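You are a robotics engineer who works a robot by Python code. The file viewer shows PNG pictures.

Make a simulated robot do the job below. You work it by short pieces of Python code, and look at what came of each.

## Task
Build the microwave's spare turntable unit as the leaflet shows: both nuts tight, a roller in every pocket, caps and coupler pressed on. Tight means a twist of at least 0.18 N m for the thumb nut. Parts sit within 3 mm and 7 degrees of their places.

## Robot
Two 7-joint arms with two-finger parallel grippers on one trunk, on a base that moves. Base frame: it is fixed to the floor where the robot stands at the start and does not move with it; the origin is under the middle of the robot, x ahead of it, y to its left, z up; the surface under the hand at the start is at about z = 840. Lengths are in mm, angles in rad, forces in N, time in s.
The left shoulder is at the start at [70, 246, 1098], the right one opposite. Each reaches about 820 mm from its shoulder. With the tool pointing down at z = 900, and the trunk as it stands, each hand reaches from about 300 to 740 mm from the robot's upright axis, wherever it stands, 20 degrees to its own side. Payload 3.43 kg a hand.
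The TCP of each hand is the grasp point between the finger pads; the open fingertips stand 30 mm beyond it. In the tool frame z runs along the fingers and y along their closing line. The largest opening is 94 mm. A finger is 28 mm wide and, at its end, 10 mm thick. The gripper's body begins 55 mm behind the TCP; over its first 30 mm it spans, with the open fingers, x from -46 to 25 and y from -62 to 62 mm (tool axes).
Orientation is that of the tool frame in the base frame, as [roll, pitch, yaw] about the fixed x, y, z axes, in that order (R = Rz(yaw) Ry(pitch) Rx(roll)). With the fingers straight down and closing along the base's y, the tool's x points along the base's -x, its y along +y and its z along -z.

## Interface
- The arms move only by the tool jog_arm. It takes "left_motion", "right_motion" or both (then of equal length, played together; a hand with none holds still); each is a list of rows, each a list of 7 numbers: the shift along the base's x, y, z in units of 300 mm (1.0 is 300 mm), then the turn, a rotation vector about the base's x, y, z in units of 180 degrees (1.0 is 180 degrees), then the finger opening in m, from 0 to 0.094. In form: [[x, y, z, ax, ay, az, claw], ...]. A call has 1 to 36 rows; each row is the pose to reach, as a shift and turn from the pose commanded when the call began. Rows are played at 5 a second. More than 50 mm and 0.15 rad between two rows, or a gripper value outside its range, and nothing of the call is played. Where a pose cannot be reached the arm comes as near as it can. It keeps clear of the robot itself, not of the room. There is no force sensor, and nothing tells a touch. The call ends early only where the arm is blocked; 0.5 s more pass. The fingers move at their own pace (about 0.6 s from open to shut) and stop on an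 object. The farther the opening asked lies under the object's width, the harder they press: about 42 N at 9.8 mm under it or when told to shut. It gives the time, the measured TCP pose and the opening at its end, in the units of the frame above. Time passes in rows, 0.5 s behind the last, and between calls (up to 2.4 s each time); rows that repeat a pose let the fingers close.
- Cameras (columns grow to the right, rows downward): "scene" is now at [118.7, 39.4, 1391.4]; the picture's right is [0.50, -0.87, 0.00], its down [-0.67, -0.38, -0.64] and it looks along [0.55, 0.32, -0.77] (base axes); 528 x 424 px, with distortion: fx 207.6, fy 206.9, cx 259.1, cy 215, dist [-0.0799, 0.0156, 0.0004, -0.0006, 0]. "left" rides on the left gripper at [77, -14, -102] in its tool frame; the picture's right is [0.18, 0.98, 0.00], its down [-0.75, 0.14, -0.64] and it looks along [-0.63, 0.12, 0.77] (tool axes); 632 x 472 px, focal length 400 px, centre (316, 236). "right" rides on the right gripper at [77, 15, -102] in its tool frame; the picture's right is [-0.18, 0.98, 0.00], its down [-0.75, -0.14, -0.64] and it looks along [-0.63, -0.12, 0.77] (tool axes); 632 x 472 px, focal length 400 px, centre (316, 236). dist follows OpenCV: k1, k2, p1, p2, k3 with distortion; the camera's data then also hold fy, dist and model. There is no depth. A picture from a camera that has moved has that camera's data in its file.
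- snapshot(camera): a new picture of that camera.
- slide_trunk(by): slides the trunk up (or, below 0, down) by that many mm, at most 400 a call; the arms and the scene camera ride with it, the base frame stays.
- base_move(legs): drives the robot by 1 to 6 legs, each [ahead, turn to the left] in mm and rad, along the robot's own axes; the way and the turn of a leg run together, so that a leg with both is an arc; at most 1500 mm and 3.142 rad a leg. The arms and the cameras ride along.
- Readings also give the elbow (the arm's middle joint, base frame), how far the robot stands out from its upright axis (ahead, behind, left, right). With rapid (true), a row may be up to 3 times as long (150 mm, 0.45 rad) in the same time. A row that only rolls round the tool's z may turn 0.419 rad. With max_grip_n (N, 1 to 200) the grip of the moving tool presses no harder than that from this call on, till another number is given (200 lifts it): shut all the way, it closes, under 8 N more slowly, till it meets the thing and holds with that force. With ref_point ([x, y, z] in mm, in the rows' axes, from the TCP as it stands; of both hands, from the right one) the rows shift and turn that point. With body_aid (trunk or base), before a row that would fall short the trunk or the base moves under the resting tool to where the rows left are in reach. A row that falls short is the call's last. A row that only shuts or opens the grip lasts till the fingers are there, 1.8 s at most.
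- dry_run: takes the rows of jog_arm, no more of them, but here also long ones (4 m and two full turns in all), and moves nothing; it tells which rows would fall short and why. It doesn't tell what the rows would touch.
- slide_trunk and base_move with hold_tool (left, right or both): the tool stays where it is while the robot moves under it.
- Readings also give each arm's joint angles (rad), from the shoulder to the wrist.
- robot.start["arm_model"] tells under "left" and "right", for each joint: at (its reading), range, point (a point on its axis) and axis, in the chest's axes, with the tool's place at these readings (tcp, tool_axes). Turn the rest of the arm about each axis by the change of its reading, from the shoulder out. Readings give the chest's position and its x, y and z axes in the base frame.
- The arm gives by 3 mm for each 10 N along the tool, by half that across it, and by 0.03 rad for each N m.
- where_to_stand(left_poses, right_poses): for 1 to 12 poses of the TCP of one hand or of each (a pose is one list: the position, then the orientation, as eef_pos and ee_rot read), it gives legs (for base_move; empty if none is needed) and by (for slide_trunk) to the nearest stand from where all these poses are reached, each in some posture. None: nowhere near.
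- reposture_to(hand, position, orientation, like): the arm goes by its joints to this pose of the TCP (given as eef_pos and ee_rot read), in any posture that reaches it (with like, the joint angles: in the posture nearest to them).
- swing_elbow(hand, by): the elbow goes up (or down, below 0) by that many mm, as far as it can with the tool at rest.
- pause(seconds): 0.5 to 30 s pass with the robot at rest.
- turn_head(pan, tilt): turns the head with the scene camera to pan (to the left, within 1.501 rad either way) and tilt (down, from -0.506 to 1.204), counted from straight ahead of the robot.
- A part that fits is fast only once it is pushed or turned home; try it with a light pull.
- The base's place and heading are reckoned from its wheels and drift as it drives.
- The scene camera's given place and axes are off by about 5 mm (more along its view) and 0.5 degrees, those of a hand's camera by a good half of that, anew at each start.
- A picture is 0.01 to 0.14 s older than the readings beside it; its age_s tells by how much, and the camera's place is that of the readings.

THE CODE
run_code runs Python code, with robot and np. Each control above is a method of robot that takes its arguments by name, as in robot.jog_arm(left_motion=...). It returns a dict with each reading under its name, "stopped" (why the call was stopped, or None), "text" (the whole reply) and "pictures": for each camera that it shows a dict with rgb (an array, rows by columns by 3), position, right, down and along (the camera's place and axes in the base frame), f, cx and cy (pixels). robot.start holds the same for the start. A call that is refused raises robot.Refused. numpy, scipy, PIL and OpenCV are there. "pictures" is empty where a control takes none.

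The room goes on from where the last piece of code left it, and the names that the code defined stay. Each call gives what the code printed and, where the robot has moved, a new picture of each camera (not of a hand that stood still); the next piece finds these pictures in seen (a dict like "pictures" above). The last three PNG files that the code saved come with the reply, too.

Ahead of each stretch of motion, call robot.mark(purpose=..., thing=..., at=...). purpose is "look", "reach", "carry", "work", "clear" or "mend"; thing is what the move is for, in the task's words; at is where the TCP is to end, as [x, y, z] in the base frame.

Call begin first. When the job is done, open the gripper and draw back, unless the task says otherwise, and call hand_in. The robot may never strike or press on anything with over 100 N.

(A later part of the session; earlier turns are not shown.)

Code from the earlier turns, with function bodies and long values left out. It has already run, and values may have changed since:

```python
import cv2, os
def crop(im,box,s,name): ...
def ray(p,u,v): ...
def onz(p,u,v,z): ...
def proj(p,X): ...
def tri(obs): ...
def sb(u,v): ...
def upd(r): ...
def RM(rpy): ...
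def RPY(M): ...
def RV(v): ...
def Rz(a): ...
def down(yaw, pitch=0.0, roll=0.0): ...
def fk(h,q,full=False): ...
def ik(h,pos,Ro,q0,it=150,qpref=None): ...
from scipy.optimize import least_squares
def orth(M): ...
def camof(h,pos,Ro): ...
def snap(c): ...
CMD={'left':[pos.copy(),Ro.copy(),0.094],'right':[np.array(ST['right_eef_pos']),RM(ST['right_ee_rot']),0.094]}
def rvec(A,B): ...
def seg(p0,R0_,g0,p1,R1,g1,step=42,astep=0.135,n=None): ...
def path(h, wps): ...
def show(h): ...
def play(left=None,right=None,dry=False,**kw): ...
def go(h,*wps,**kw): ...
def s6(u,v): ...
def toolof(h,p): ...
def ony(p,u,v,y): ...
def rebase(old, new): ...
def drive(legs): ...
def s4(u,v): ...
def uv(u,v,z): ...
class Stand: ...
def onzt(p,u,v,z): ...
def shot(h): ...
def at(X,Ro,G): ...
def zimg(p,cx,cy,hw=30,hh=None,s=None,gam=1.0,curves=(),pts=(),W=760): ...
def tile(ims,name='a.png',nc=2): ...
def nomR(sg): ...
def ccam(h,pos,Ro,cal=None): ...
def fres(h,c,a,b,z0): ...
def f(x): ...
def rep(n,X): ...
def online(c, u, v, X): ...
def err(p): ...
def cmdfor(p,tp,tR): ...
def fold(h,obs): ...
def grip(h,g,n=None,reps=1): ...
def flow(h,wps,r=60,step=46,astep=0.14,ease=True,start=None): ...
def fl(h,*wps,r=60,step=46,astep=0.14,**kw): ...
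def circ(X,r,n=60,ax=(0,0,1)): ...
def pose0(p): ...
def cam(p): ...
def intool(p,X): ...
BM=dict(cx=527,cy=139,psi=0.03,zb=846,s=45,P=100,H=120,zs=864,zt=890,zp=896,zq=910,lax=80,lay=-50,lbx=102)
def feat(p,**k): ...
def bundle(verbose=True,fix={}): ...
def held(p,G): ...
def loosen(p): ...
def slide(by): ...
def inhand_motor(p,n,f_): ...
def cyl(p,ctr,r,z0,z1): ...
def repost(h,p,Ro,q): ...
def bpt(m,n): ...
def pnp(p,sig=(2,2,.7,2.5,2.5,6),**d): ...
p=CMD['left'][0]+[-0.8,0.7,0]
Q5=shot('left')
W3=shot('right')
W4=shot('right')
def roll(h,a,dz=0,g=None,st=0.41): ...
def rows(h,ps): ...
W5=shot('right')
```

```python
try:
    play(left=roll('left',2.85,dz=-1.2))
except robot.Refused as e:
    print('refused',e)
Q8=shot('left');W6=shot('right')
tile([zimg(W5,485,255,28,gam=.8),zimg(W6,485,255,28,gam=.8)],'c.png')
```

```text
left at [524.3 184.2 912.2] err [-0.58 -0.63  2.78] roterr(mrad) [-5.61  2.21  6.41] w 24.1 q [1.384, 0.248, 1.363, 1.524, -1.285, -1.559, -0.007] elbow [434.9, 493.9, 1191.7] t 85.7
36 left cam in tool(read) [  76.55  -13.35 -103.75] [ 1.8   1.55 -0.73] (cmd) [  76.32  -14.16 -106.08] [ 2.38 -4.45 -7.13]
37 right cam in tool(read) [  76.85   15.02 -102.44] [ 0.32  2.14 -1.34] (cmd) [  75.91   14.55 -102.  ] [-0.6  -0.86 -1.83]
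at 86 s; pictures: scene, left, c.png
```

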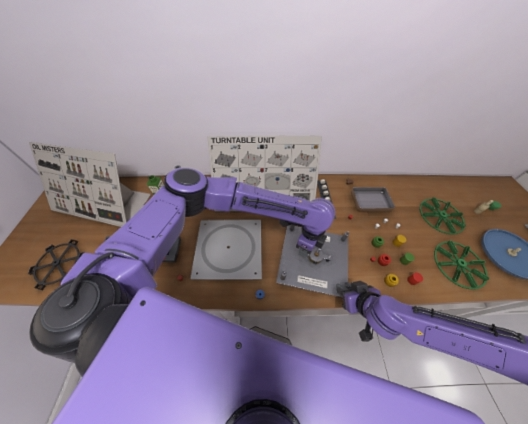

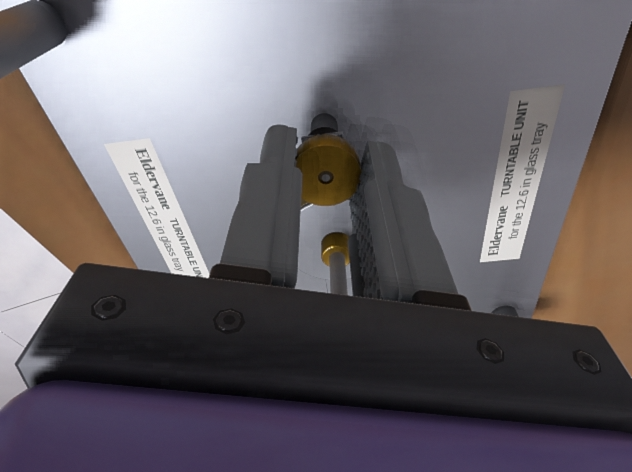

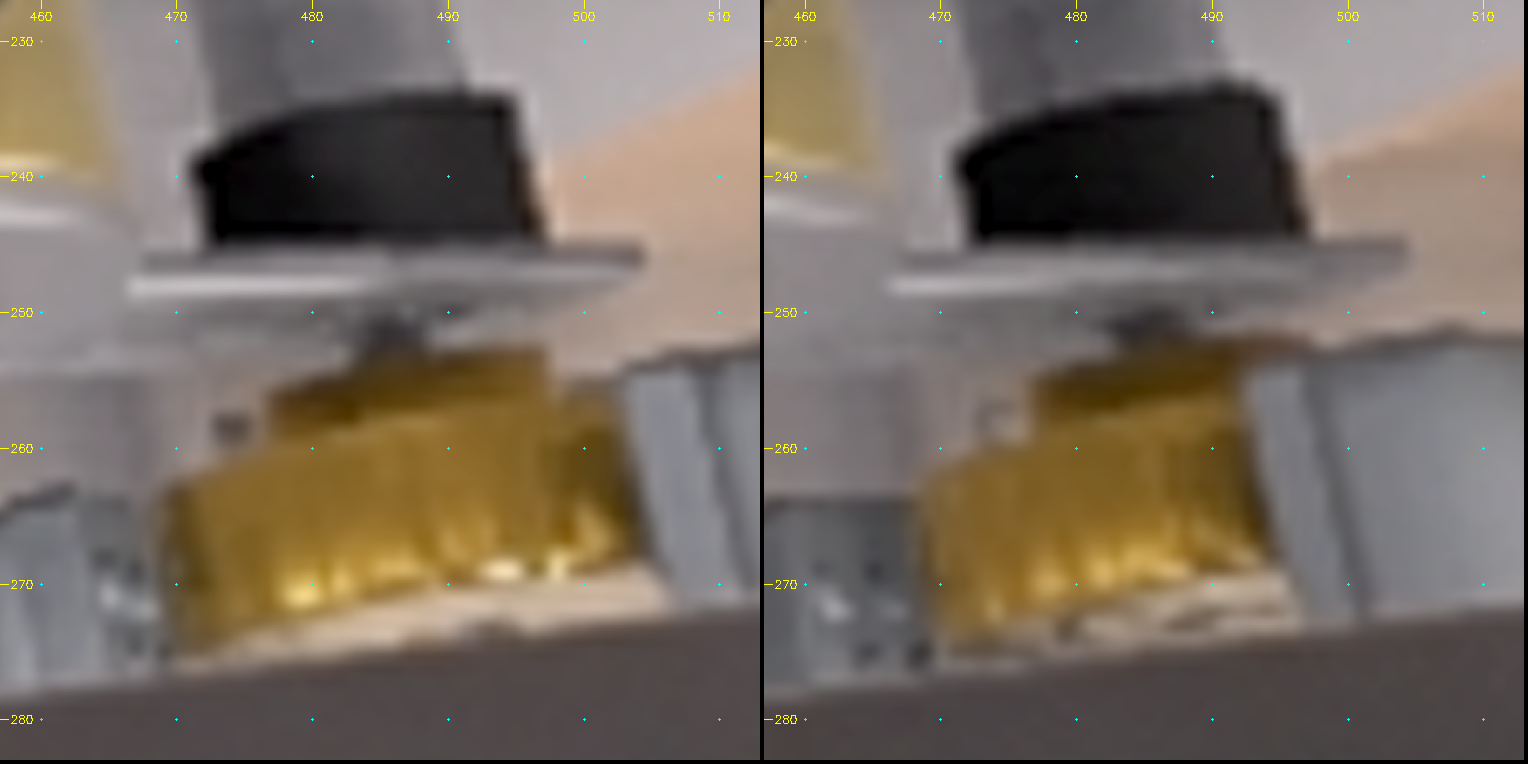

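```python
def rollfrom(s,a,dz=0,g=None,st=0.41):
    p,Rr,g0=s;n=int(np.ceil(abs(a)/st));g=g0 if g is None else g
    return [(p+[0,0,dz*t],Rr@RV([0,0,a*t]),g) for t in np.arange(1,n+1)/n]
def cycle(h,back,fwd,up=0.3,dz=-0.7,**kw):
    p,Rr,g=CMD[h]
    ps=[(p,Rr,0.033)]
    ps+=rollfrom(ps[-1],-back,up);ps+=[ps[-1]]
    ps+=[(ps[-1][0],ps[-1][1],0.0)]
    ps+=rollfrom(ps[-1],fwd,dz)
    return play(**{h:ps},**kw)
play(left=roll('left',2.85,dz=0.8))
W7=shot('right')
cycle('left',5.7,5.7)
Q9=shot('left');W8=shot('right')
tile([zimg(W7,485,255,28,gam=.8),zimg(W8,485,255,28,gam=.8)],'c.png')
```

```text
left at [525.4 184.3 911.4] err [ 0.52 -0.53  1.18] roterr(mrad) [ 1.01 -0.58  7.41] w 24.1 q [1.213, 0.265, 1.564, 1.527, -1.37, -1.758, -2.808] elbow [419.5, 499.8, 1145.3] t 87.7
38 right cam in tool(read) [  77.23   15.11 -102.11] [ 0.23 -1.3  -0.86] (cmd) [  75.82   14.64 -102.06] [-0.69 -0.3  -1.34]
left at [524.9 183.4 910.3] err [ 0.02 -1.43  0.48] roterr(mrad) [0.99 0.61 3.41] w 24.3 q [1.215, 0.265, 1.562, 1.525, -1.368, -1.756, -2.815] elbow [422.0, 500.5, 1149.1] t 95.2
39 left cam in tool(read) [  75.13  -14.15 -102.78] [-1.41  0.56 -0.05] (cmd) [  76.61  -14.47 -103.18] [-2.   -0.44 -3.46]
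40 right cam in tool(read) [  77.26   15.02 -102.14] [-0.31 -1.06 -1.18] (cmd) [  75.93   14.59 -102.13] [-1.24 -0.06 -1.66]
at 95 s; pictures: scene, left, c.png
```

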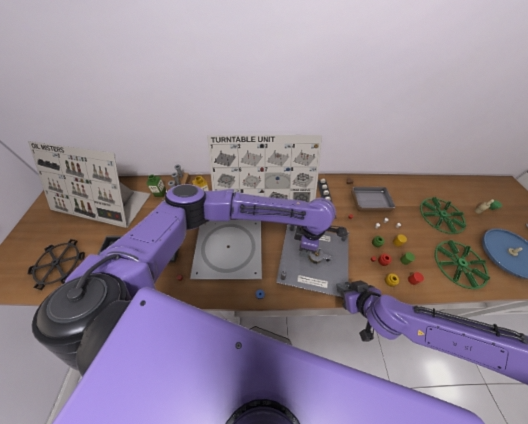

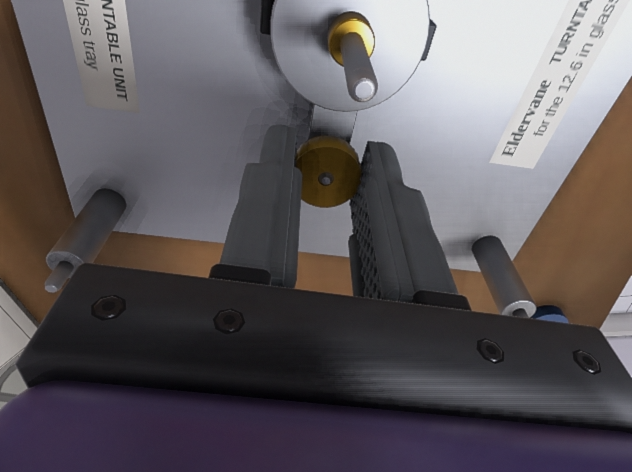

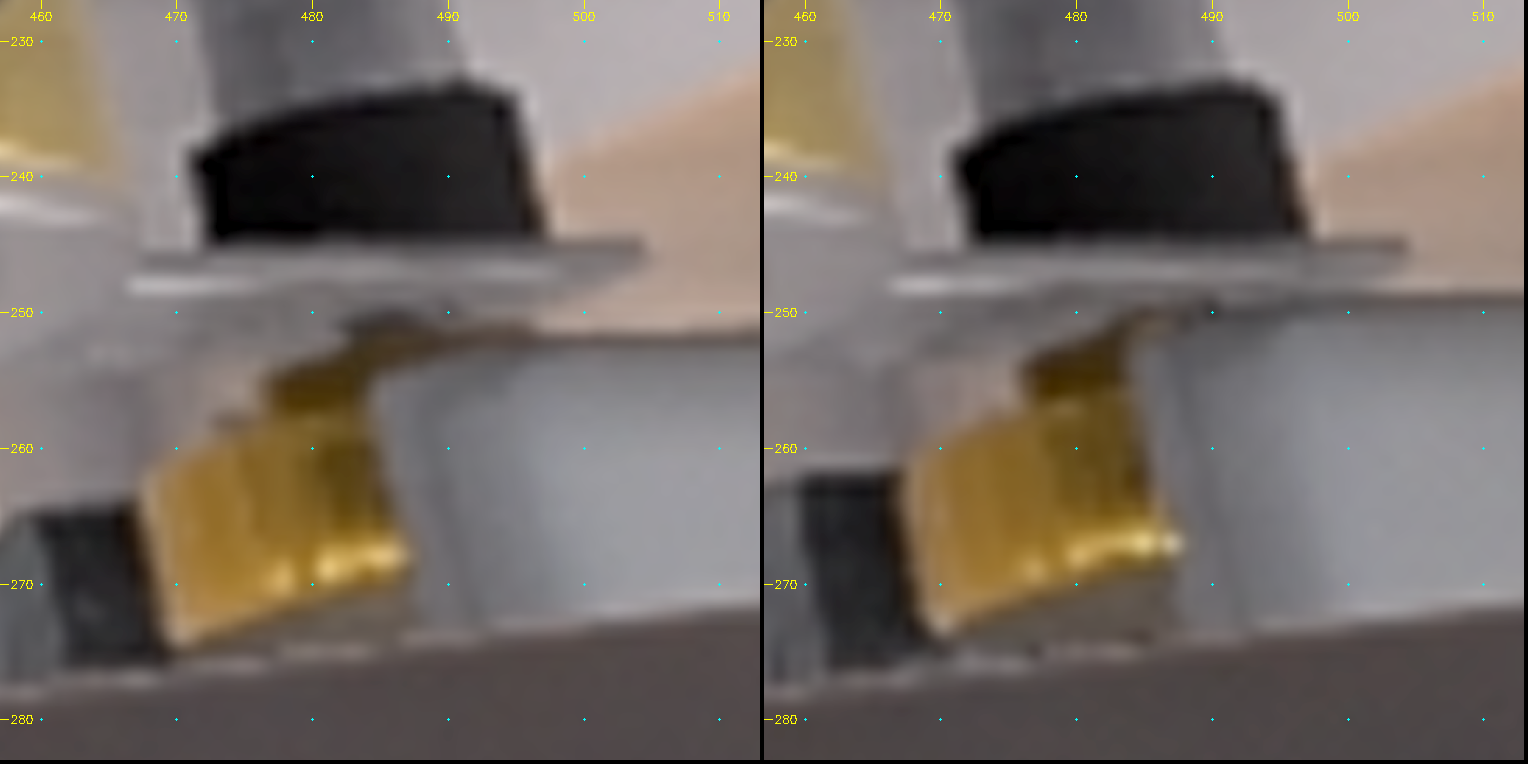

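```python
cycle('left',5.7,5.7,up=0.6)
Q10=shot('left');W9=shot('right')
tile([zimg(W8,485,255,28,gam=.8),zimg(W9,485,255,28,gam=.8)],'c.png')
def relrot(p,q,box=(0,0,632,110)):
    # image motion of the background between two pictures of one hand -> turn about the vertical and shift
    a=cv2.cvtColor(p['rgb'],cv2.COLOR_RGB2GRAY);b=cv2.cvtColor(q['rgb'],cv2.COLOR_RGB2GRAY)
    m=np.zeros_like(a);m[8:110,8:-8]=255;m[110:230,8:190]=255;m[110:250,470:-8]=255
    pts=cv2.goodFeaturesToTrack(a,120,.03,6,mask=m);p2,st,er=cv2.calcOpticalFlowPyrLK(a,b,pts,None,winSize=(15,15),maxLevel=2)
    k=st.ravel()>0;pts=pts[k,0];p2=p2[k,0];c=cam(p);X=np.array([onz(c,*u,847) for u in pts]);t,Rt=pose0(p)
    def f(e): return np.r_[(proj(ccam(p['h'],t+e[:3],RV(e[3:]/1000)@Rt),X)-p2).ravel()/.2,e/np.array([2,2,2,4,4,50])]
    s=least_squares(f,np.zeros(6),loss='cauchy');return s.x
print(relrot(Q9,Q10))
```

```text
left at [523.2 184.4 908.1] err [-1.68 -0.43 -1.62] roterr(mrad) [ 4.01 -0.53  6.41] w 24.5 q [1.22, 0.264, 1.553, 1.525, -1.368, -1.749, -2.81] elbow [421.6, 501.8, 1147.4] t 103.1
41 left cam in tool(read) [  76.6   -16.12 -103.9 ] [0.72 2.11 1.66] (cmd) [  77.32  -14.86 -101.98] [ 1.31 -1.9  -4.74]
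42 right cam in tool(read) [  77.26   15.02 -102.14] [-0.09 -1.36 -1.48] (cmd) [  75.87   14.59 -102.21] [-1.02 -0.36 -1.96]
[-0.13 -0.21 -0.87  1.44 -3.08  2.12]
at 103 s; pictures: scene, c.png
```

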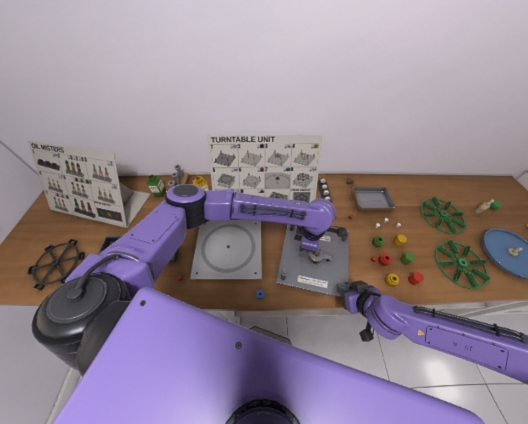

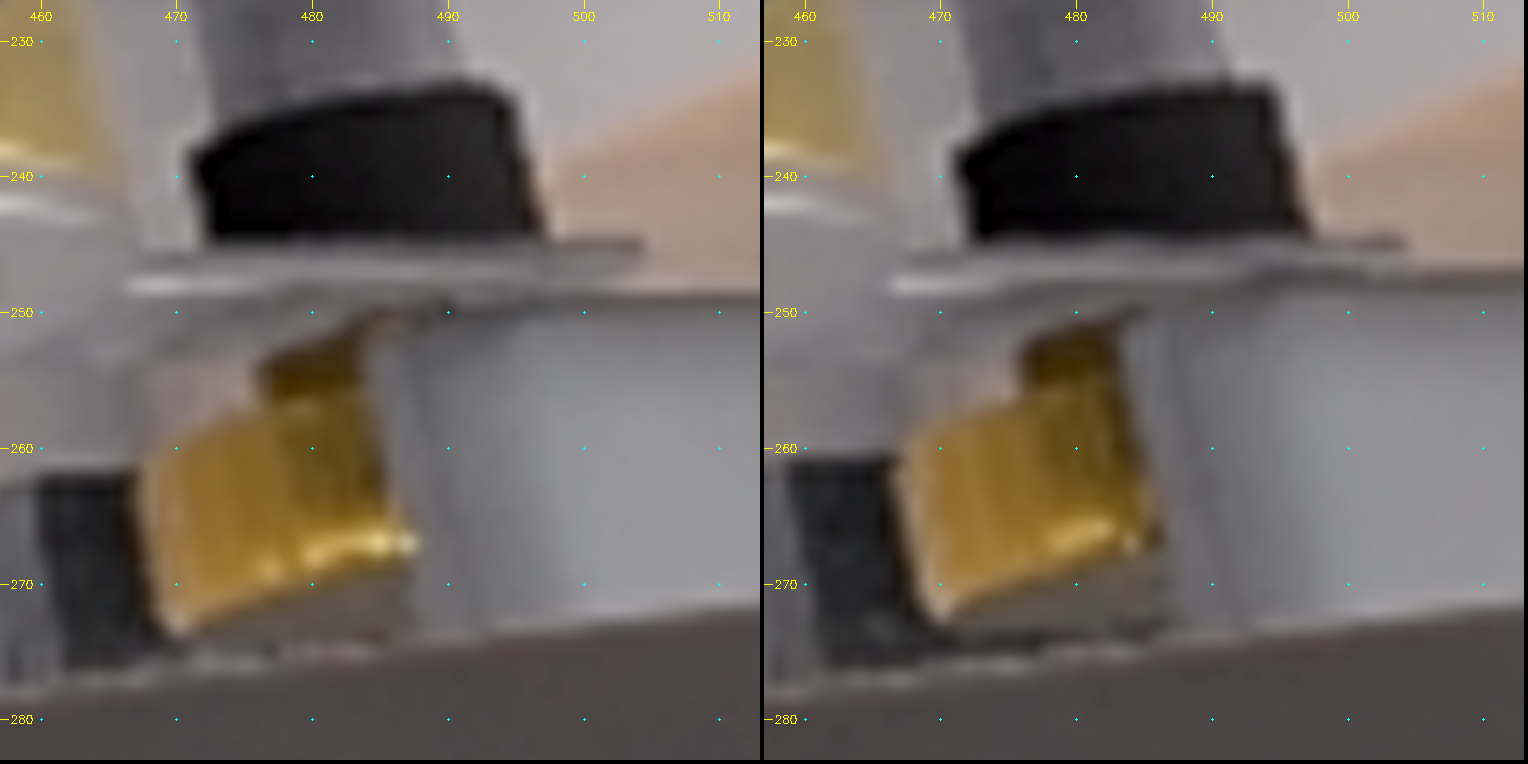

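```python
grip('left',0.033)
Q11=shot('left');W10=shot('right')
print(relrot(Q10,Q11))
tile([zimg(Q9,326,172,45,gam=.55,W=500),zimg(Q10,326,172,45,gam=.55,W=500),zimg(Q11,326,172,45,gam=.55,W=500),zimg(W9,485,255,28,gam=.8,W=500),zimg(W10,485,255,28,gam=.8,W=500)],'c.png',3)
```

```text
left at [524.6 184.1 910.5] err [-0.28 -0.73  0.78] roterr(mrad) [ 1.01 -0.58  3.41] w 33.6 q [1.223, 0.264, 1.552, 1.527, -1.367, -1.747, -2.815] elbow [421.6, 501.8, 1147.4] t 103.8
43 left cam in tool(read) [  76.66  -15.85 -100.97] [ 0.38 -0.8   2.54] (cmd) [  77.43  -15.76 -101.68] [ 0.97 -1.8  -0.87]
44 right cam in tool(read) [  77.26   15.02 -102.14] [-0.05 -1.35 -1.43] (cmd) [  75.87   14.59 -102.21] [-0.98 -0.35 -1.91]
[ 0.06 -0.15  0.78 -0.21 -2.1  -5.38]
at 104 s; pictures: scene, left, c.png
```

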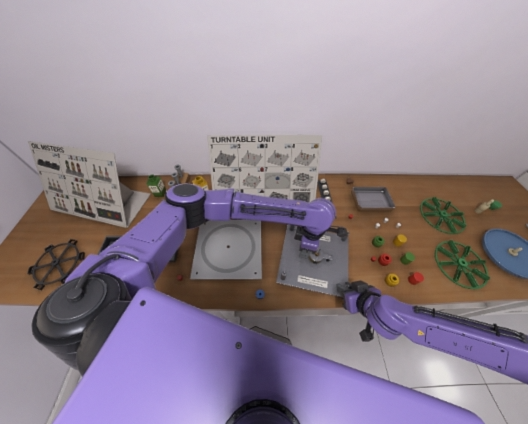

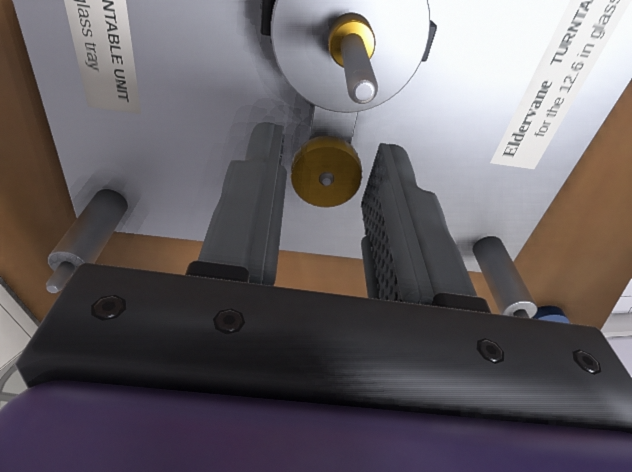

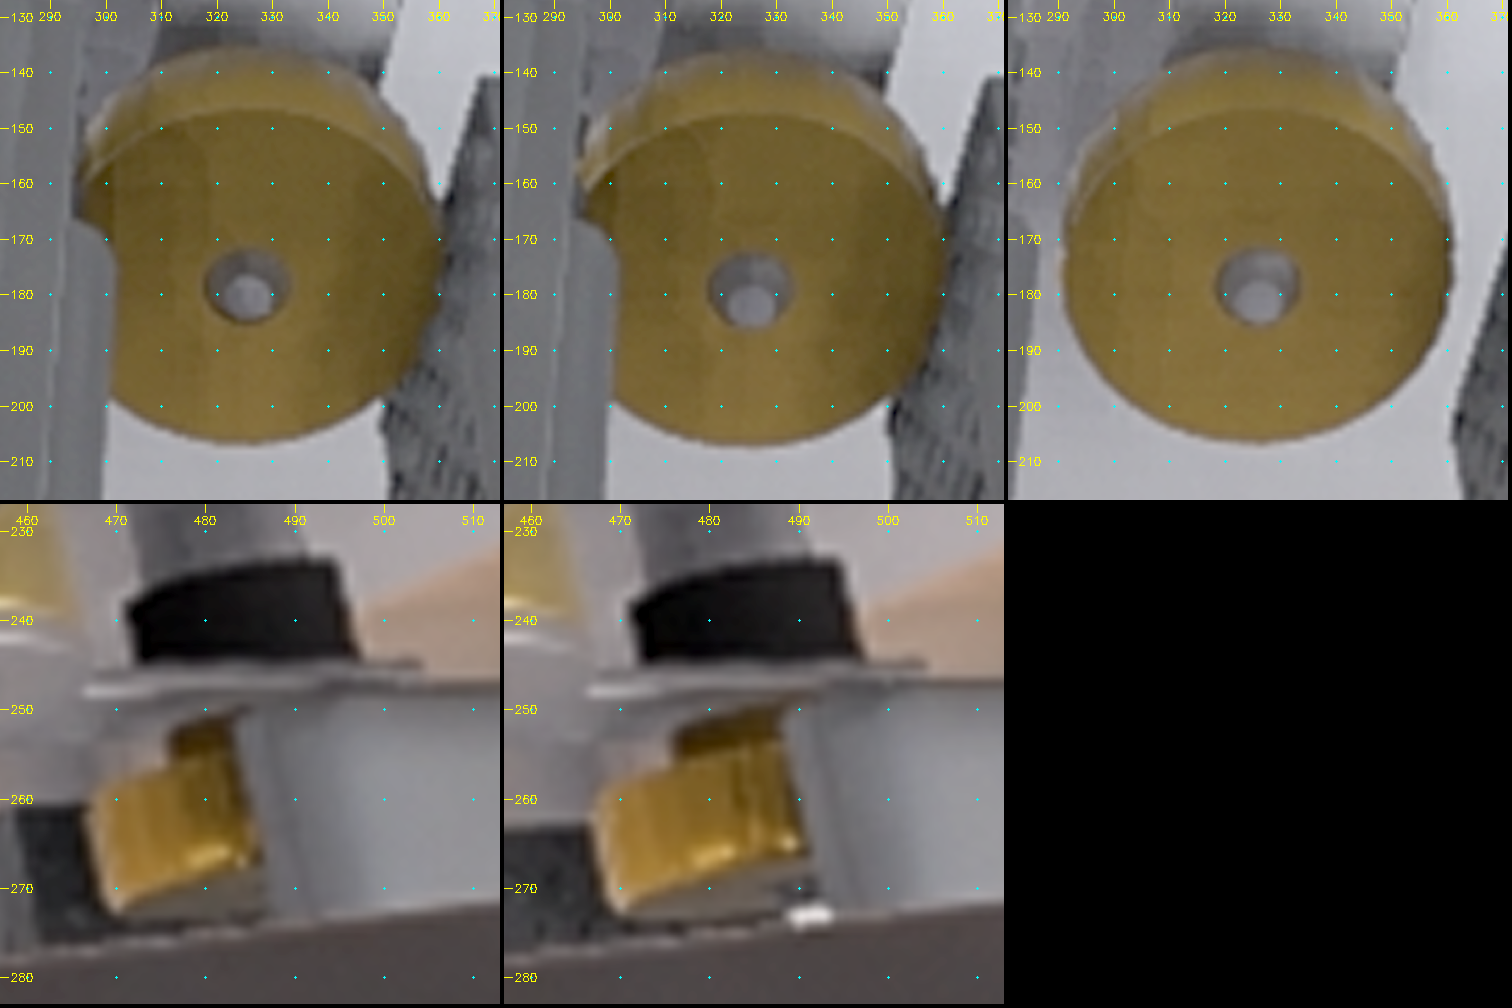

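```python
p,Rr,g=CMD['left']
ps=rollfrom((p,Rr,0.033),-2.4,0.3);ps+=[ps[-1],(ps[-1][0],ps[-1][1],0.0)];ps+=rollfrom(ps[-1],2.4,-0.3,st=0.3)
play(left=ps,max_grip_n=30)
Q12=shot('left');W11=shot('right')
print(relrot(Q11,Q12))
tile([zimg(Q10,326,172,45,gam=.55,W=500),zimg(Q11,326,172,45,gam=.55,W=500),zimg(Q12,326,172,45,gam=.55,W=500),zimg(W9,485,255,28,gam=.8,W=500),zimg(W10,485,255,28,gam=.8,W=500),zimg(W11,485,255,28,gam=.8,W=500)],'c.png',3)
```

```text
left at [524.9 182.9 909.9] err [ 0.02 -1.93  0.18] roterr(mrad) [-1.01  0.58 -1.59] w 24.2 q [1.213, 0.265, 1.562, 1.527, -1.374, -1.751, -2.82] elbow [422.0, 498.5, 1143.9] t 108.3
45 left cam in tool(read) [  77.25  -13.51 -102.03] [0.11 2.81 1.46] (cmd) [  79.1   -13.44 -102.28] [-0.48  3.81  3.05]
46 right cam in tool(read) [  76.95   15.01 -102.37] [-0.34  1.41 -1.09] (cmd) [  75.87   14.59 -102.21] [-1.08 -0.59 -1.58]
[-0.26 -0.63 -0.13 -2.9   1.09 -3.2 ]
at 108 s; pictures: scene, left, c.png
```

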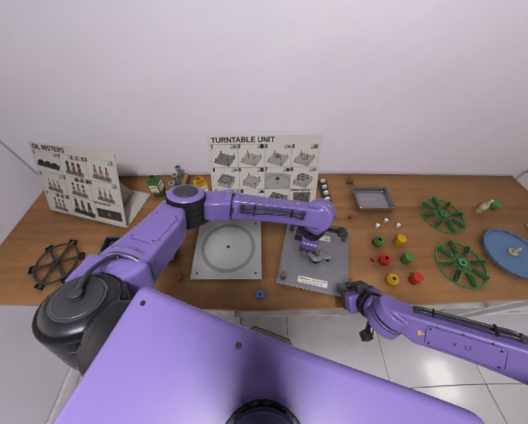

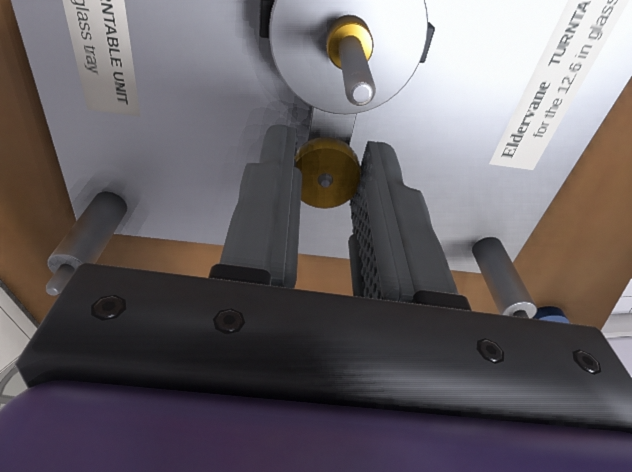

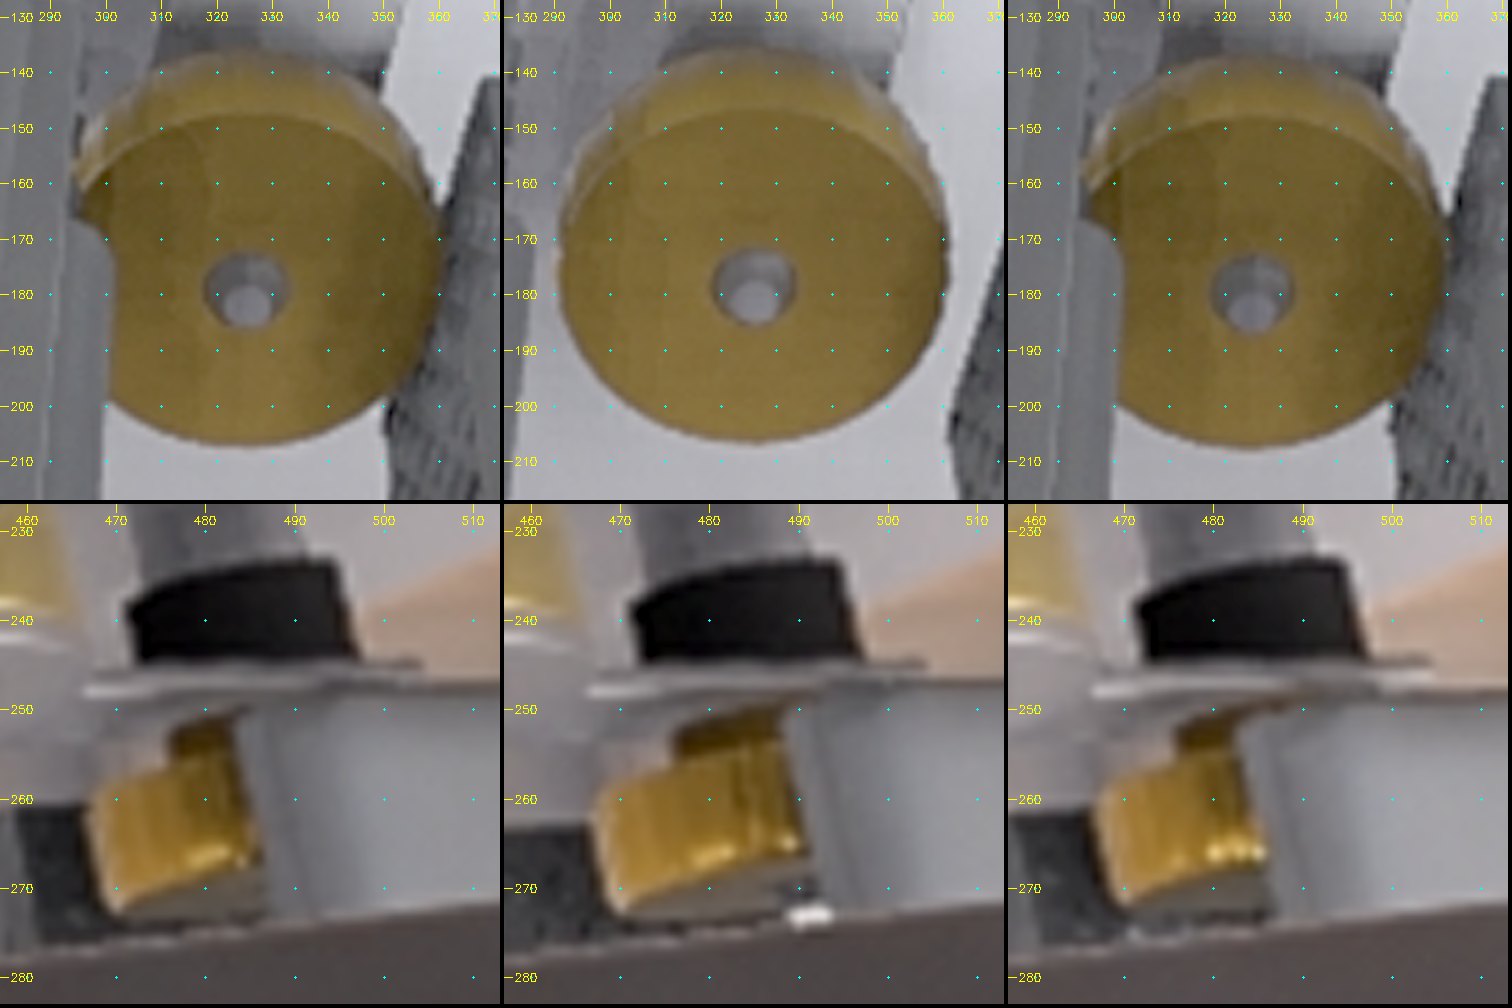

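```python
cycle('left',5.7,5.7,up=0.6,dz=-0.6)
Q13=shot('left');W12=shot('right')
print(relrot(Q11,Q13))
tile([zimg(Q11,326,172,45,gam=.55,W=500),zimg(Q12,326,172,45,gam=.55,W=500),zimg(Q13,326,172,45,gam=.55,W=500),zimg(W10,485,255,28,gam=.8,W=500),zimg(W11,485,255,28,gam=.8,W=500),zimg(W12,485,255,28,gam=.8,W=500)],'c.png',3)
```

```text
left at [524.8 183.3 909.8] err [-0.08 -1.53  0.08] roterr(mrad) [-0.01  0.59 10.41] w 23.9 q [1.208, 0.264, 1.569, 1.524, -1.372, -1.758, -2.808] elbow [420.8, 498.3, 1147.3] t 116.2
47 left cam in tool(read) [  76.79  -15.99 -102.21] [-1.63  3.06  2.14] (cmd) [  78.14  -16.75 -102.28] [-2.21  3.07 -8.27]
48 right cam in tool(read) [  76.99   14.92 -102.39] [-0.44  1.29 -0.86] (cmd) [  75.87   14.59 -102.21] [-1.18 -0.71 -1.35]
[ 0.29  0.05 -0.3  -5.29  7.43 10.25]
at 116 s; pictures: scene, c.png
```

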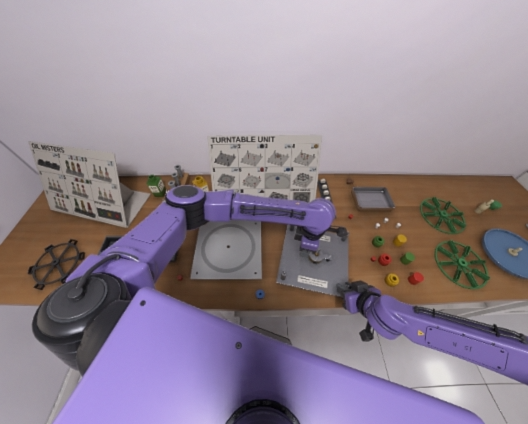

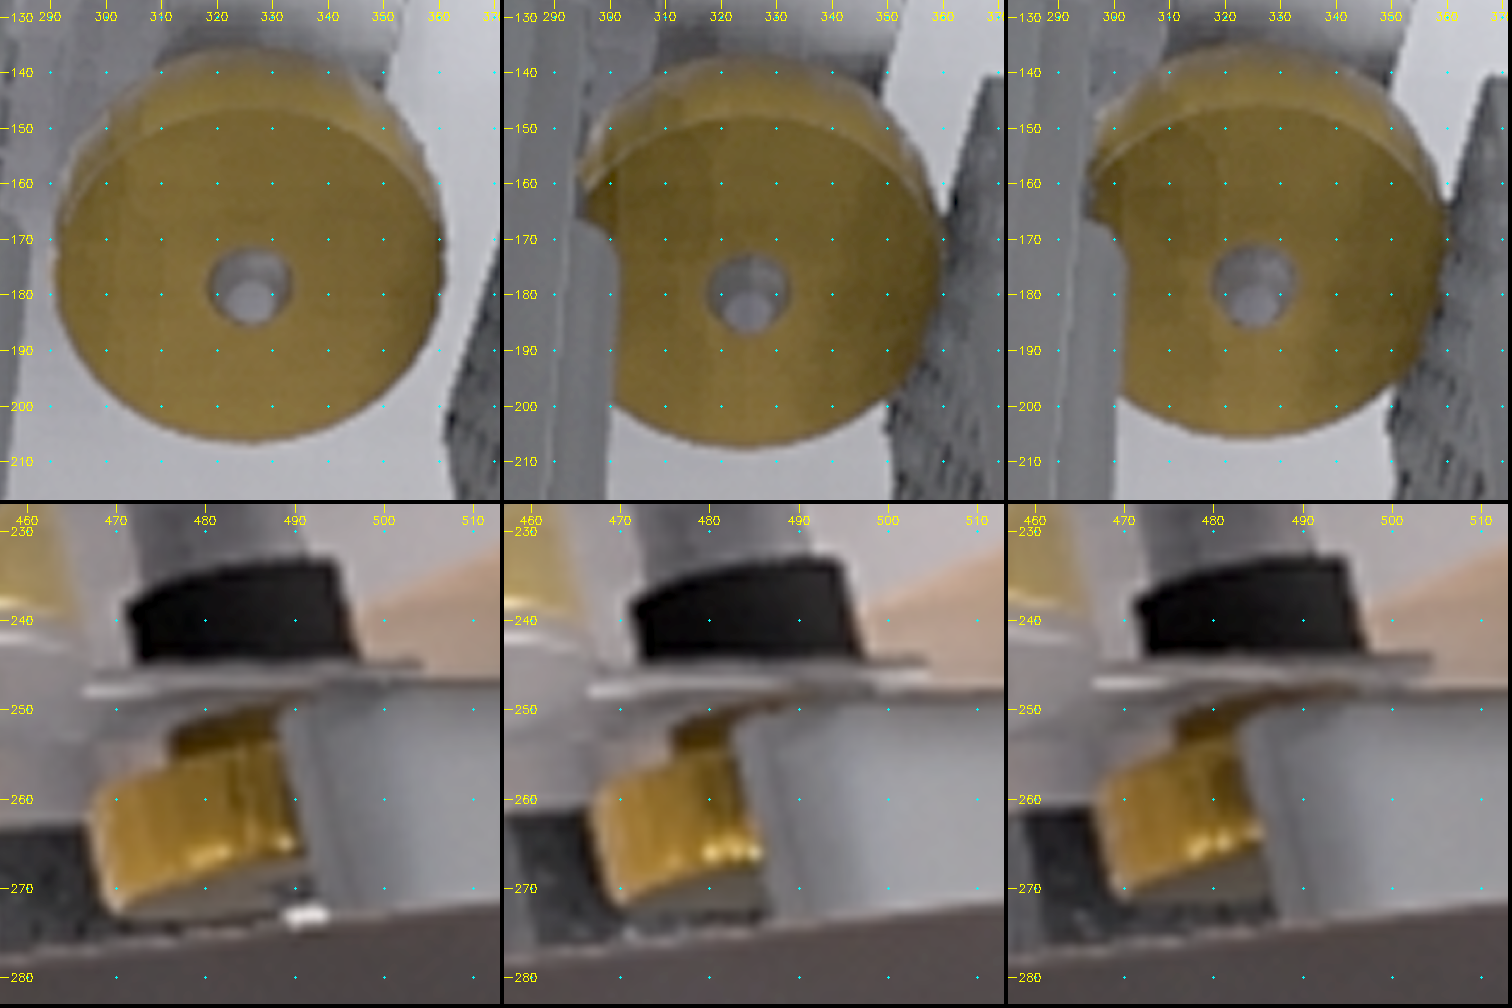

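```python
p,Rr,g=CMD['left']
ps=[(p,Rr,0.033)];ps+=rollfrom(ps[-1],-1.2,0);ps+=[ps[-1],(ps[-1][0],ps[-1][1],0.0)];ps+=rollfrom(ps[-1],1.2,0,st=0.2)
play(left=ps,max_grip_n=30)
Q14=shot('left');W13=shot('right')
print(relrot(Q11,Q14))
tile([zimg(Q12,326,172,45,gam=.55,W=500),zimg(Q13,326,172,45,gam=.55,W=500),zimg(Q14,326,172,45,gam=.55,W=500),zimg(W11,485,255,28,gam=.8,W=500),zimg(W12,485,255,28,gam=.8,W=500),zimg(W13,485,255,28,gam=.8,W=500)],'c.png',3)
```

```text
left at [524.9 183.3 910.2] err [ 0.02 -1.53  0.48] roterr(mrad) [-4.08  4.53  8.4 ] w 23.9 q [1.21, 0.265, 1.571, 1.525, -1.368, -1.758, -2.813] elbow [420.8, 498.3, 1147.3] t 120.1
49 left cam in tool(read) [  76.04  -14.76 -102.47] [ 1.97 -0.8   2.75] (cmd) [  77.03  -15.87 -103.18] [-2.6   3.22 -5.65]
50 right cam in tool(read) [  77.01   15.01 -102.29] [-0.5   1.38 -1.12] (cmd) [  75.84   14.68 -102.19] [-1.24 -0.62 -1.61]
[ 0.46  0.19  0.03 -9.57 10.45  7.15]
at 120 s; pictures: scene, c.png
```

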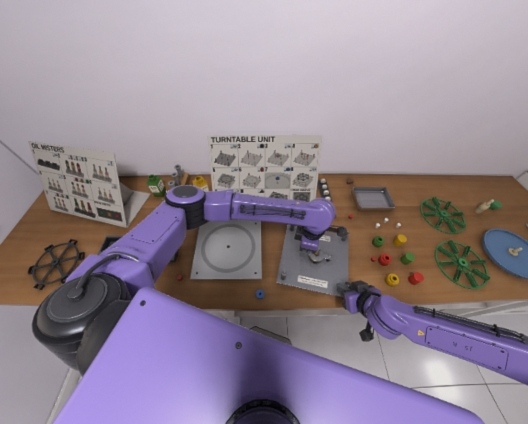

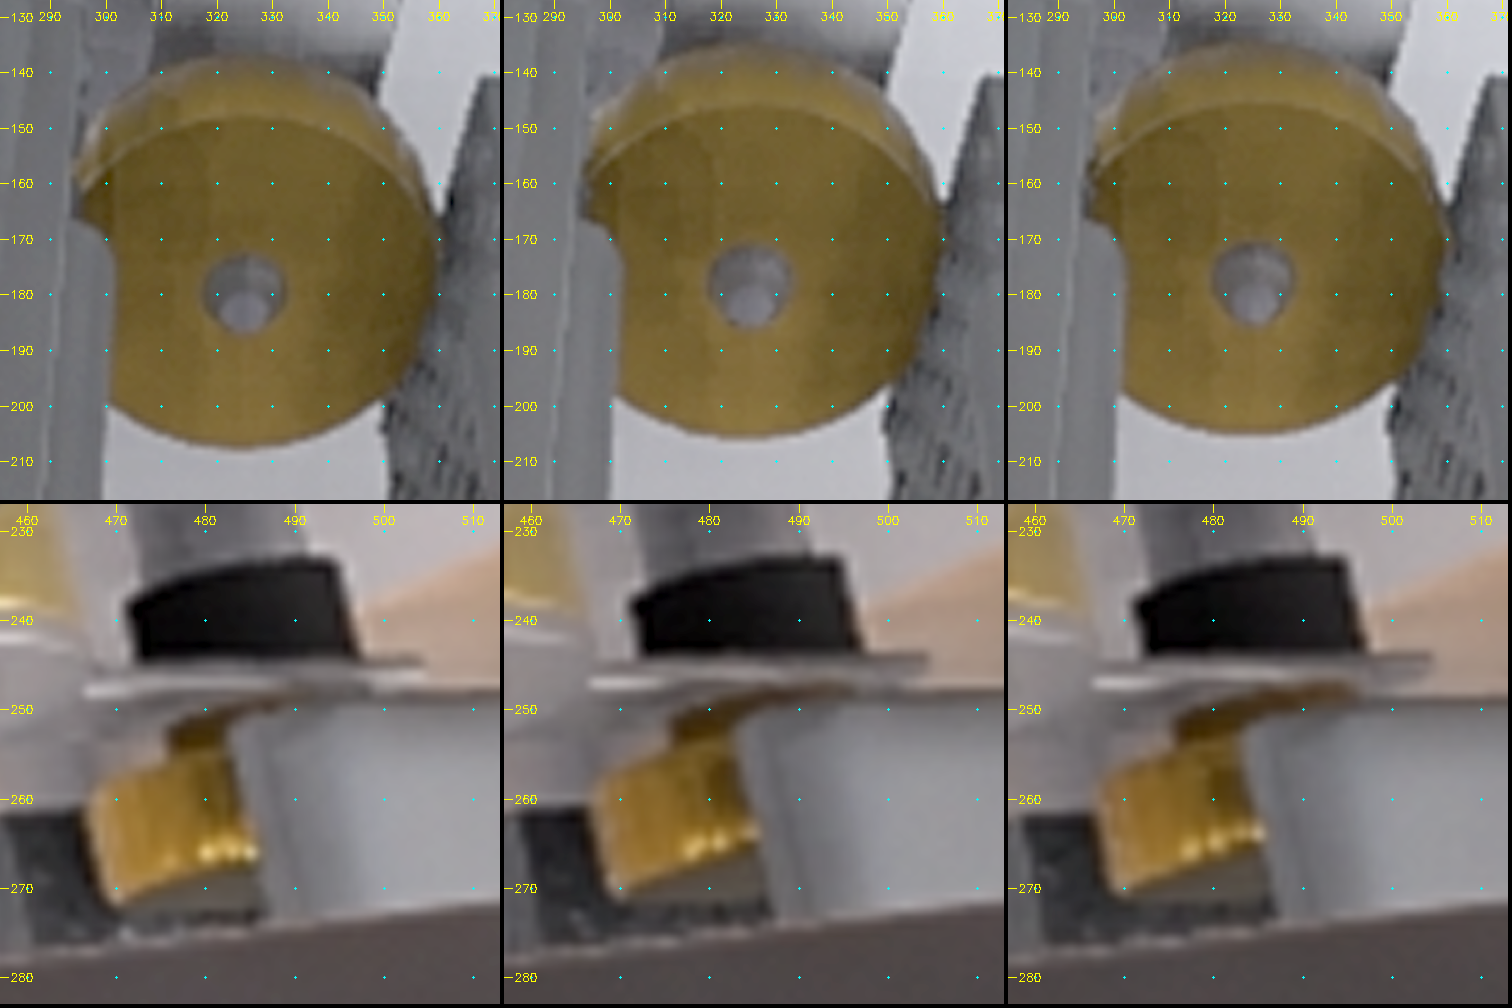

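```python
play(left=roll('left',0.1,st=0.05))
Q15=shot('left');W14=shot('right')
def relrot2(p,q,pred=np.zeros(3),dr=np.zeros(3)):
    a=cv2.cvtColor(p['rgb'],cv2.COLOR_RGB2GRAY);b=cv2.cvtColor(q['rgb'],cv2.COLOR_RGB2GRAY)
    t,Rt=pose0(p);c=ccam(p['h'],t,Rt);R1=RV(dr)@Rt;c1=ccam(p['h'],t+pred,R1)
    # warp q onto p through the base's top plane, then track label and corner features
    src=np.float32([[50,20],[580,20],[580,250],[50,250]]);dst=np.float32([proj(c1,onz(c,*u,BM['zb'])) for u in src])
    Hh=cv2.getPerspectiveTransform(src,dst);bw=cv2.warpPerspective(b,Hh,(632,472),flags=cv2.INTER_CUBIC|cv2.WARP_INVERSE_MAP)
    m=np.zeros_like(a)
    for pre in('lab','nab'):
        poly=np.array([proj(c,bpt(BM,pre+k)) for k in'ABDC']);cv2.fillPoly(m,[np.int32(poly)],255)
    m=cv2.dilate(m,np.ones((5,5),np.uint8));m[:10]=0;m[240:]=0;m[100:,190:470]=0;m[:,:10]=0;m[:,-10:]=0
    pts=cv2.goodFeaturesToTrack(a,100,.02,5,mask=m);p2,st,er=cv2.calcOpticalFlowPyrLK(a,bw,pts,None,winSize=(13,13),maxLevel=2)
    k=st.ravel()>0;pts=pts[k,0];p2=cv2.perspectiveTransform(p2[k],Hh)[:,0];X=np.array([onz(c,*u,BM['zb']) for u in pts])
    def f(e): return np.r_[(proj(ccam(p['h'],t+pred+e[:3],RV(e[3:]/1000)@R1),X)-p2).ravel()/.2,e/np.array([1.5,1.5,1.5,5,5,50])]
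    s=least_squares(f,np.zeros(6),loss='cauchy');return s.x,len(X),np.sqrt(np.diag(np.linalg.inv(s.jac.T@s.jac)))[5]
for q_ in(Q9,Q10,Q12,Q13,Q14):print(relrot2(Q11,q_))
print(relrot2(Q11,Q15,dr=np.array([0,0,-.1])))
tile([zimg(Q14,326,160,40,gam=.55),zimg(Q15,326,160,40,gam=.55),zimg(W13,482,260,18,gam=.8),zimg(W14,482,260,18,gam=.8)],'c.png',2)
```

```text
left at [524.8 183.4 910.2] err [-0.08 -1.43  0.48] roterr(mrad) [-1.7   3.74 12.4 ] w 23.9 q [1.211, 0.265, 1.567, 1.527, -1.372, -1.756, -2.906] elbow [420.8, 498.3, 1147.3] t 120.9
51 left cam in tool(read) [  76.8   -14.53 -101.9 ] [ 3.85  0.54 -0.82] (cmd) [  77.84  -15.89 -102.48] [  0.27   2.53 -13.23]
52 right cam in tool(read) [  77.01   15.01 -102.29] [-0.41  1.33 -1.03] (cmd) [  75.84   14.68 -102.19] [-1.15 -0.67 -1.52]
(array([-0.21,  0.32,  0.11, -1.08,  2.52,  2.35]), 100, np.float64(0.3138332682916104))
(array([-0.28,  0.1 , -0.74,  0.59, -0.06,  4.76]), 100, np.float64(0.3010134769930984))
(array([-0.2 , -0.57, -0.17, -3.39,  1.9 , -2.83]), 99, np.float64(0.5091234052140381))
(array([-0.14, -0.11, -0.2 , -3.49,  3.36,  8.99]), 100, np.float64(0.30421859827471454))
(array([-0.12, -0.11,  0.2 , -6.08,  4.99,  5.36]), 100, np.float64(0.3270688073190016))
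(array([-0.31, -0.12,  0.19, -4.07,  1.67, 11.21]), 85, np.float64(0.5497100882543772))
at 121 s; pictures: scene, left, c.png
```

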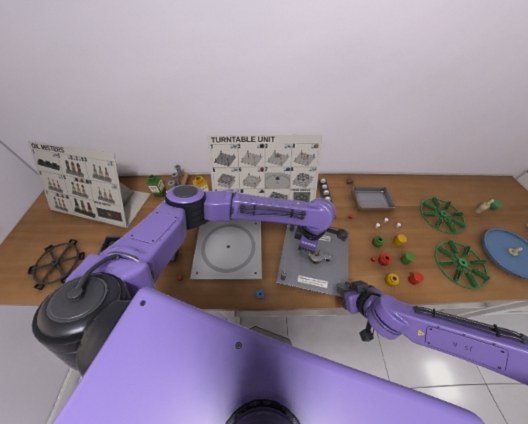

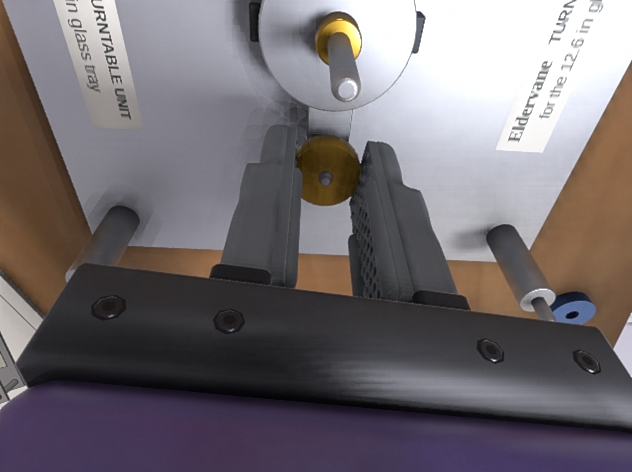

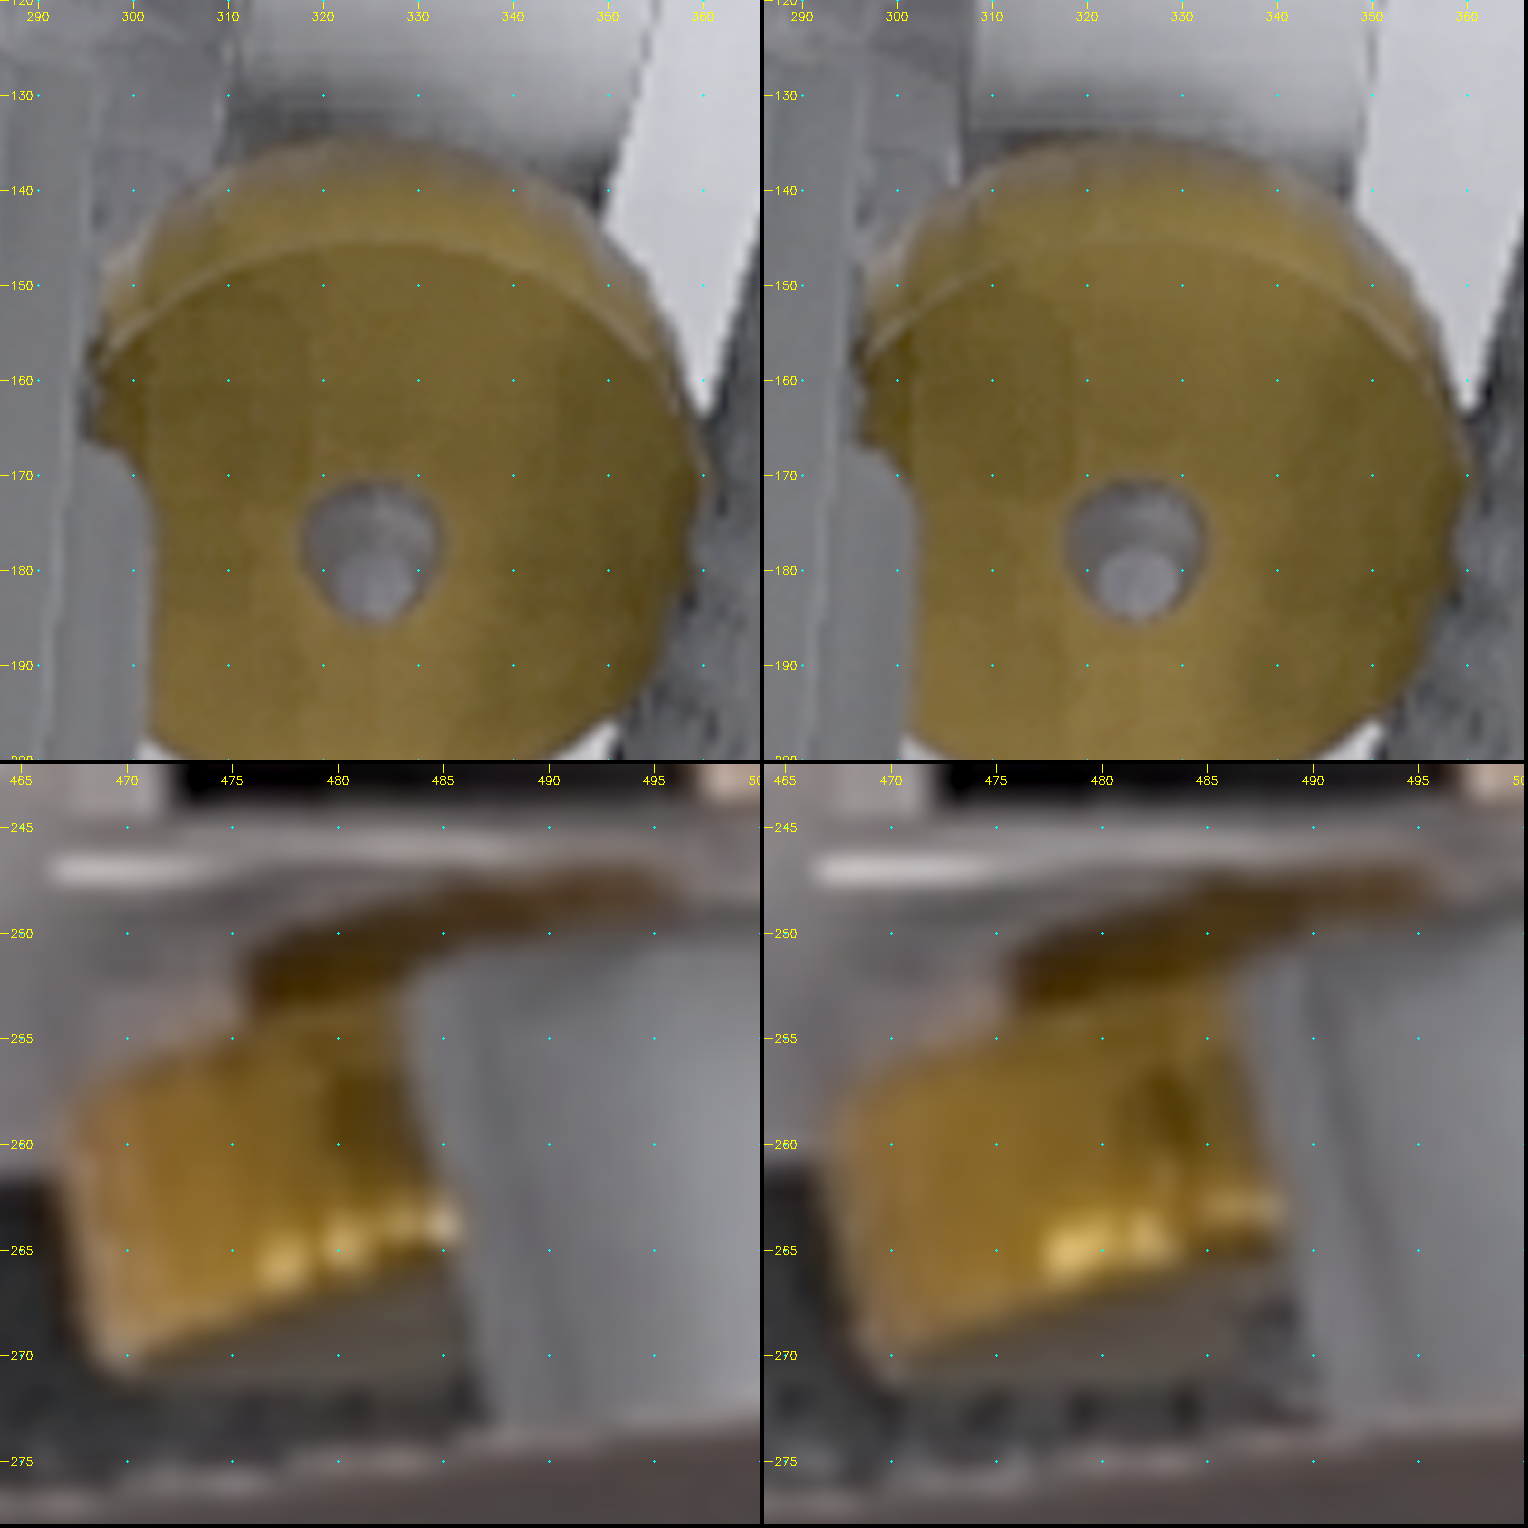

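```python
p,Rr,g=CMD['left']
ps=[(p,Rr,0.033)];ps+=rollfrom(ps[-1],-2.9,-0.2);ps+=[ps[-1],(ps[-1][0],ps[-1][1],0.0)];ps+=rollfrom(ps[-1],2.8,-0.3,st=0.35)
play(left=ps,max_grip_n=22)
Q16=shot('left');W15=shot('right')
print(relrot2(Q11,Q16))
play(left=roll('left',0.08,st=0.04))
Q17=shot('left');W16=shot('right')
print(relrot2(Q11,Q17,dr=np.array([0,0,-.08])))
tile([zimg(W14,482,258,18,gam=.8,W=500),zimg(W15,482,258,18,gam=.8,W=500),zimg(W16,482,258,18,gam=.8,W=500),zimg(Q15,326,165,38,gam=.55,W=500),zimg(Q16,326,165,38,gam=.55,W=500),zimg(Q17,326,165,38,gam=.55,W=500)],'c.png',3)
```

```text
left at [524.8 183.3 907.7] err [-0.08 -1.53 -1.52] roterr(mrad) [4.95 3.66 3.42] w 24.4 q [1.21, 0.26, 1.566, 1.52, -1.37, -1.761, -2.815] elbow [421.7, 495.2, 1145.4] t 126.7
53 left cam in tool(read) [  77.33  -14.8  -103.44] [ 0.39  3.52 -0.33] (cmd) [  79.33  -15.34 -101.48] [-3.21 -1.47 -3.75]
54 right cam in tool(read) [  77.01   15.01 -102.29] [-0.34  1.2  -0.79] (cmd) [  75.84   14.68 -102.19] [-1.08 -0.8  -1.28]
(array([-0.12, -0.34, -0.66,  1.88,  4.28,  1.27]), 100, np.float64(0.45150023597320144))
left at [524.8 183.4 907.7] err [-0.08 -1.43 -1.52] roterr(mrad) [5.22 3.27 7.42] w 24.2 q [1.211, 0.26, 1.564, 1.52, -1.368, -1.759, -2.89] elbow [422.5, 500.2, 1145.0] t 127.6
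55 left cam in tool(read) [  75.66  -14.04 -103.13] [0.54 2.82 0.3 ] (cmd) [  77.49  -14.99 -101.18] [-3.06 -2.17 -7.12]
56 right cam in tool(read) [  77.01   15.01 -102.29] [-0.32  1.21 -0.75] (cmd) [  75.84   14.68 -102.19] [-1.06 -0.79 -1.24]
(array([-0.2 , -0.25, -0.68,  0.99,  4.68,  6.38]), 90, np.float64(0.4285285126335901))
at 128 s; pictures: scene, c.png
```

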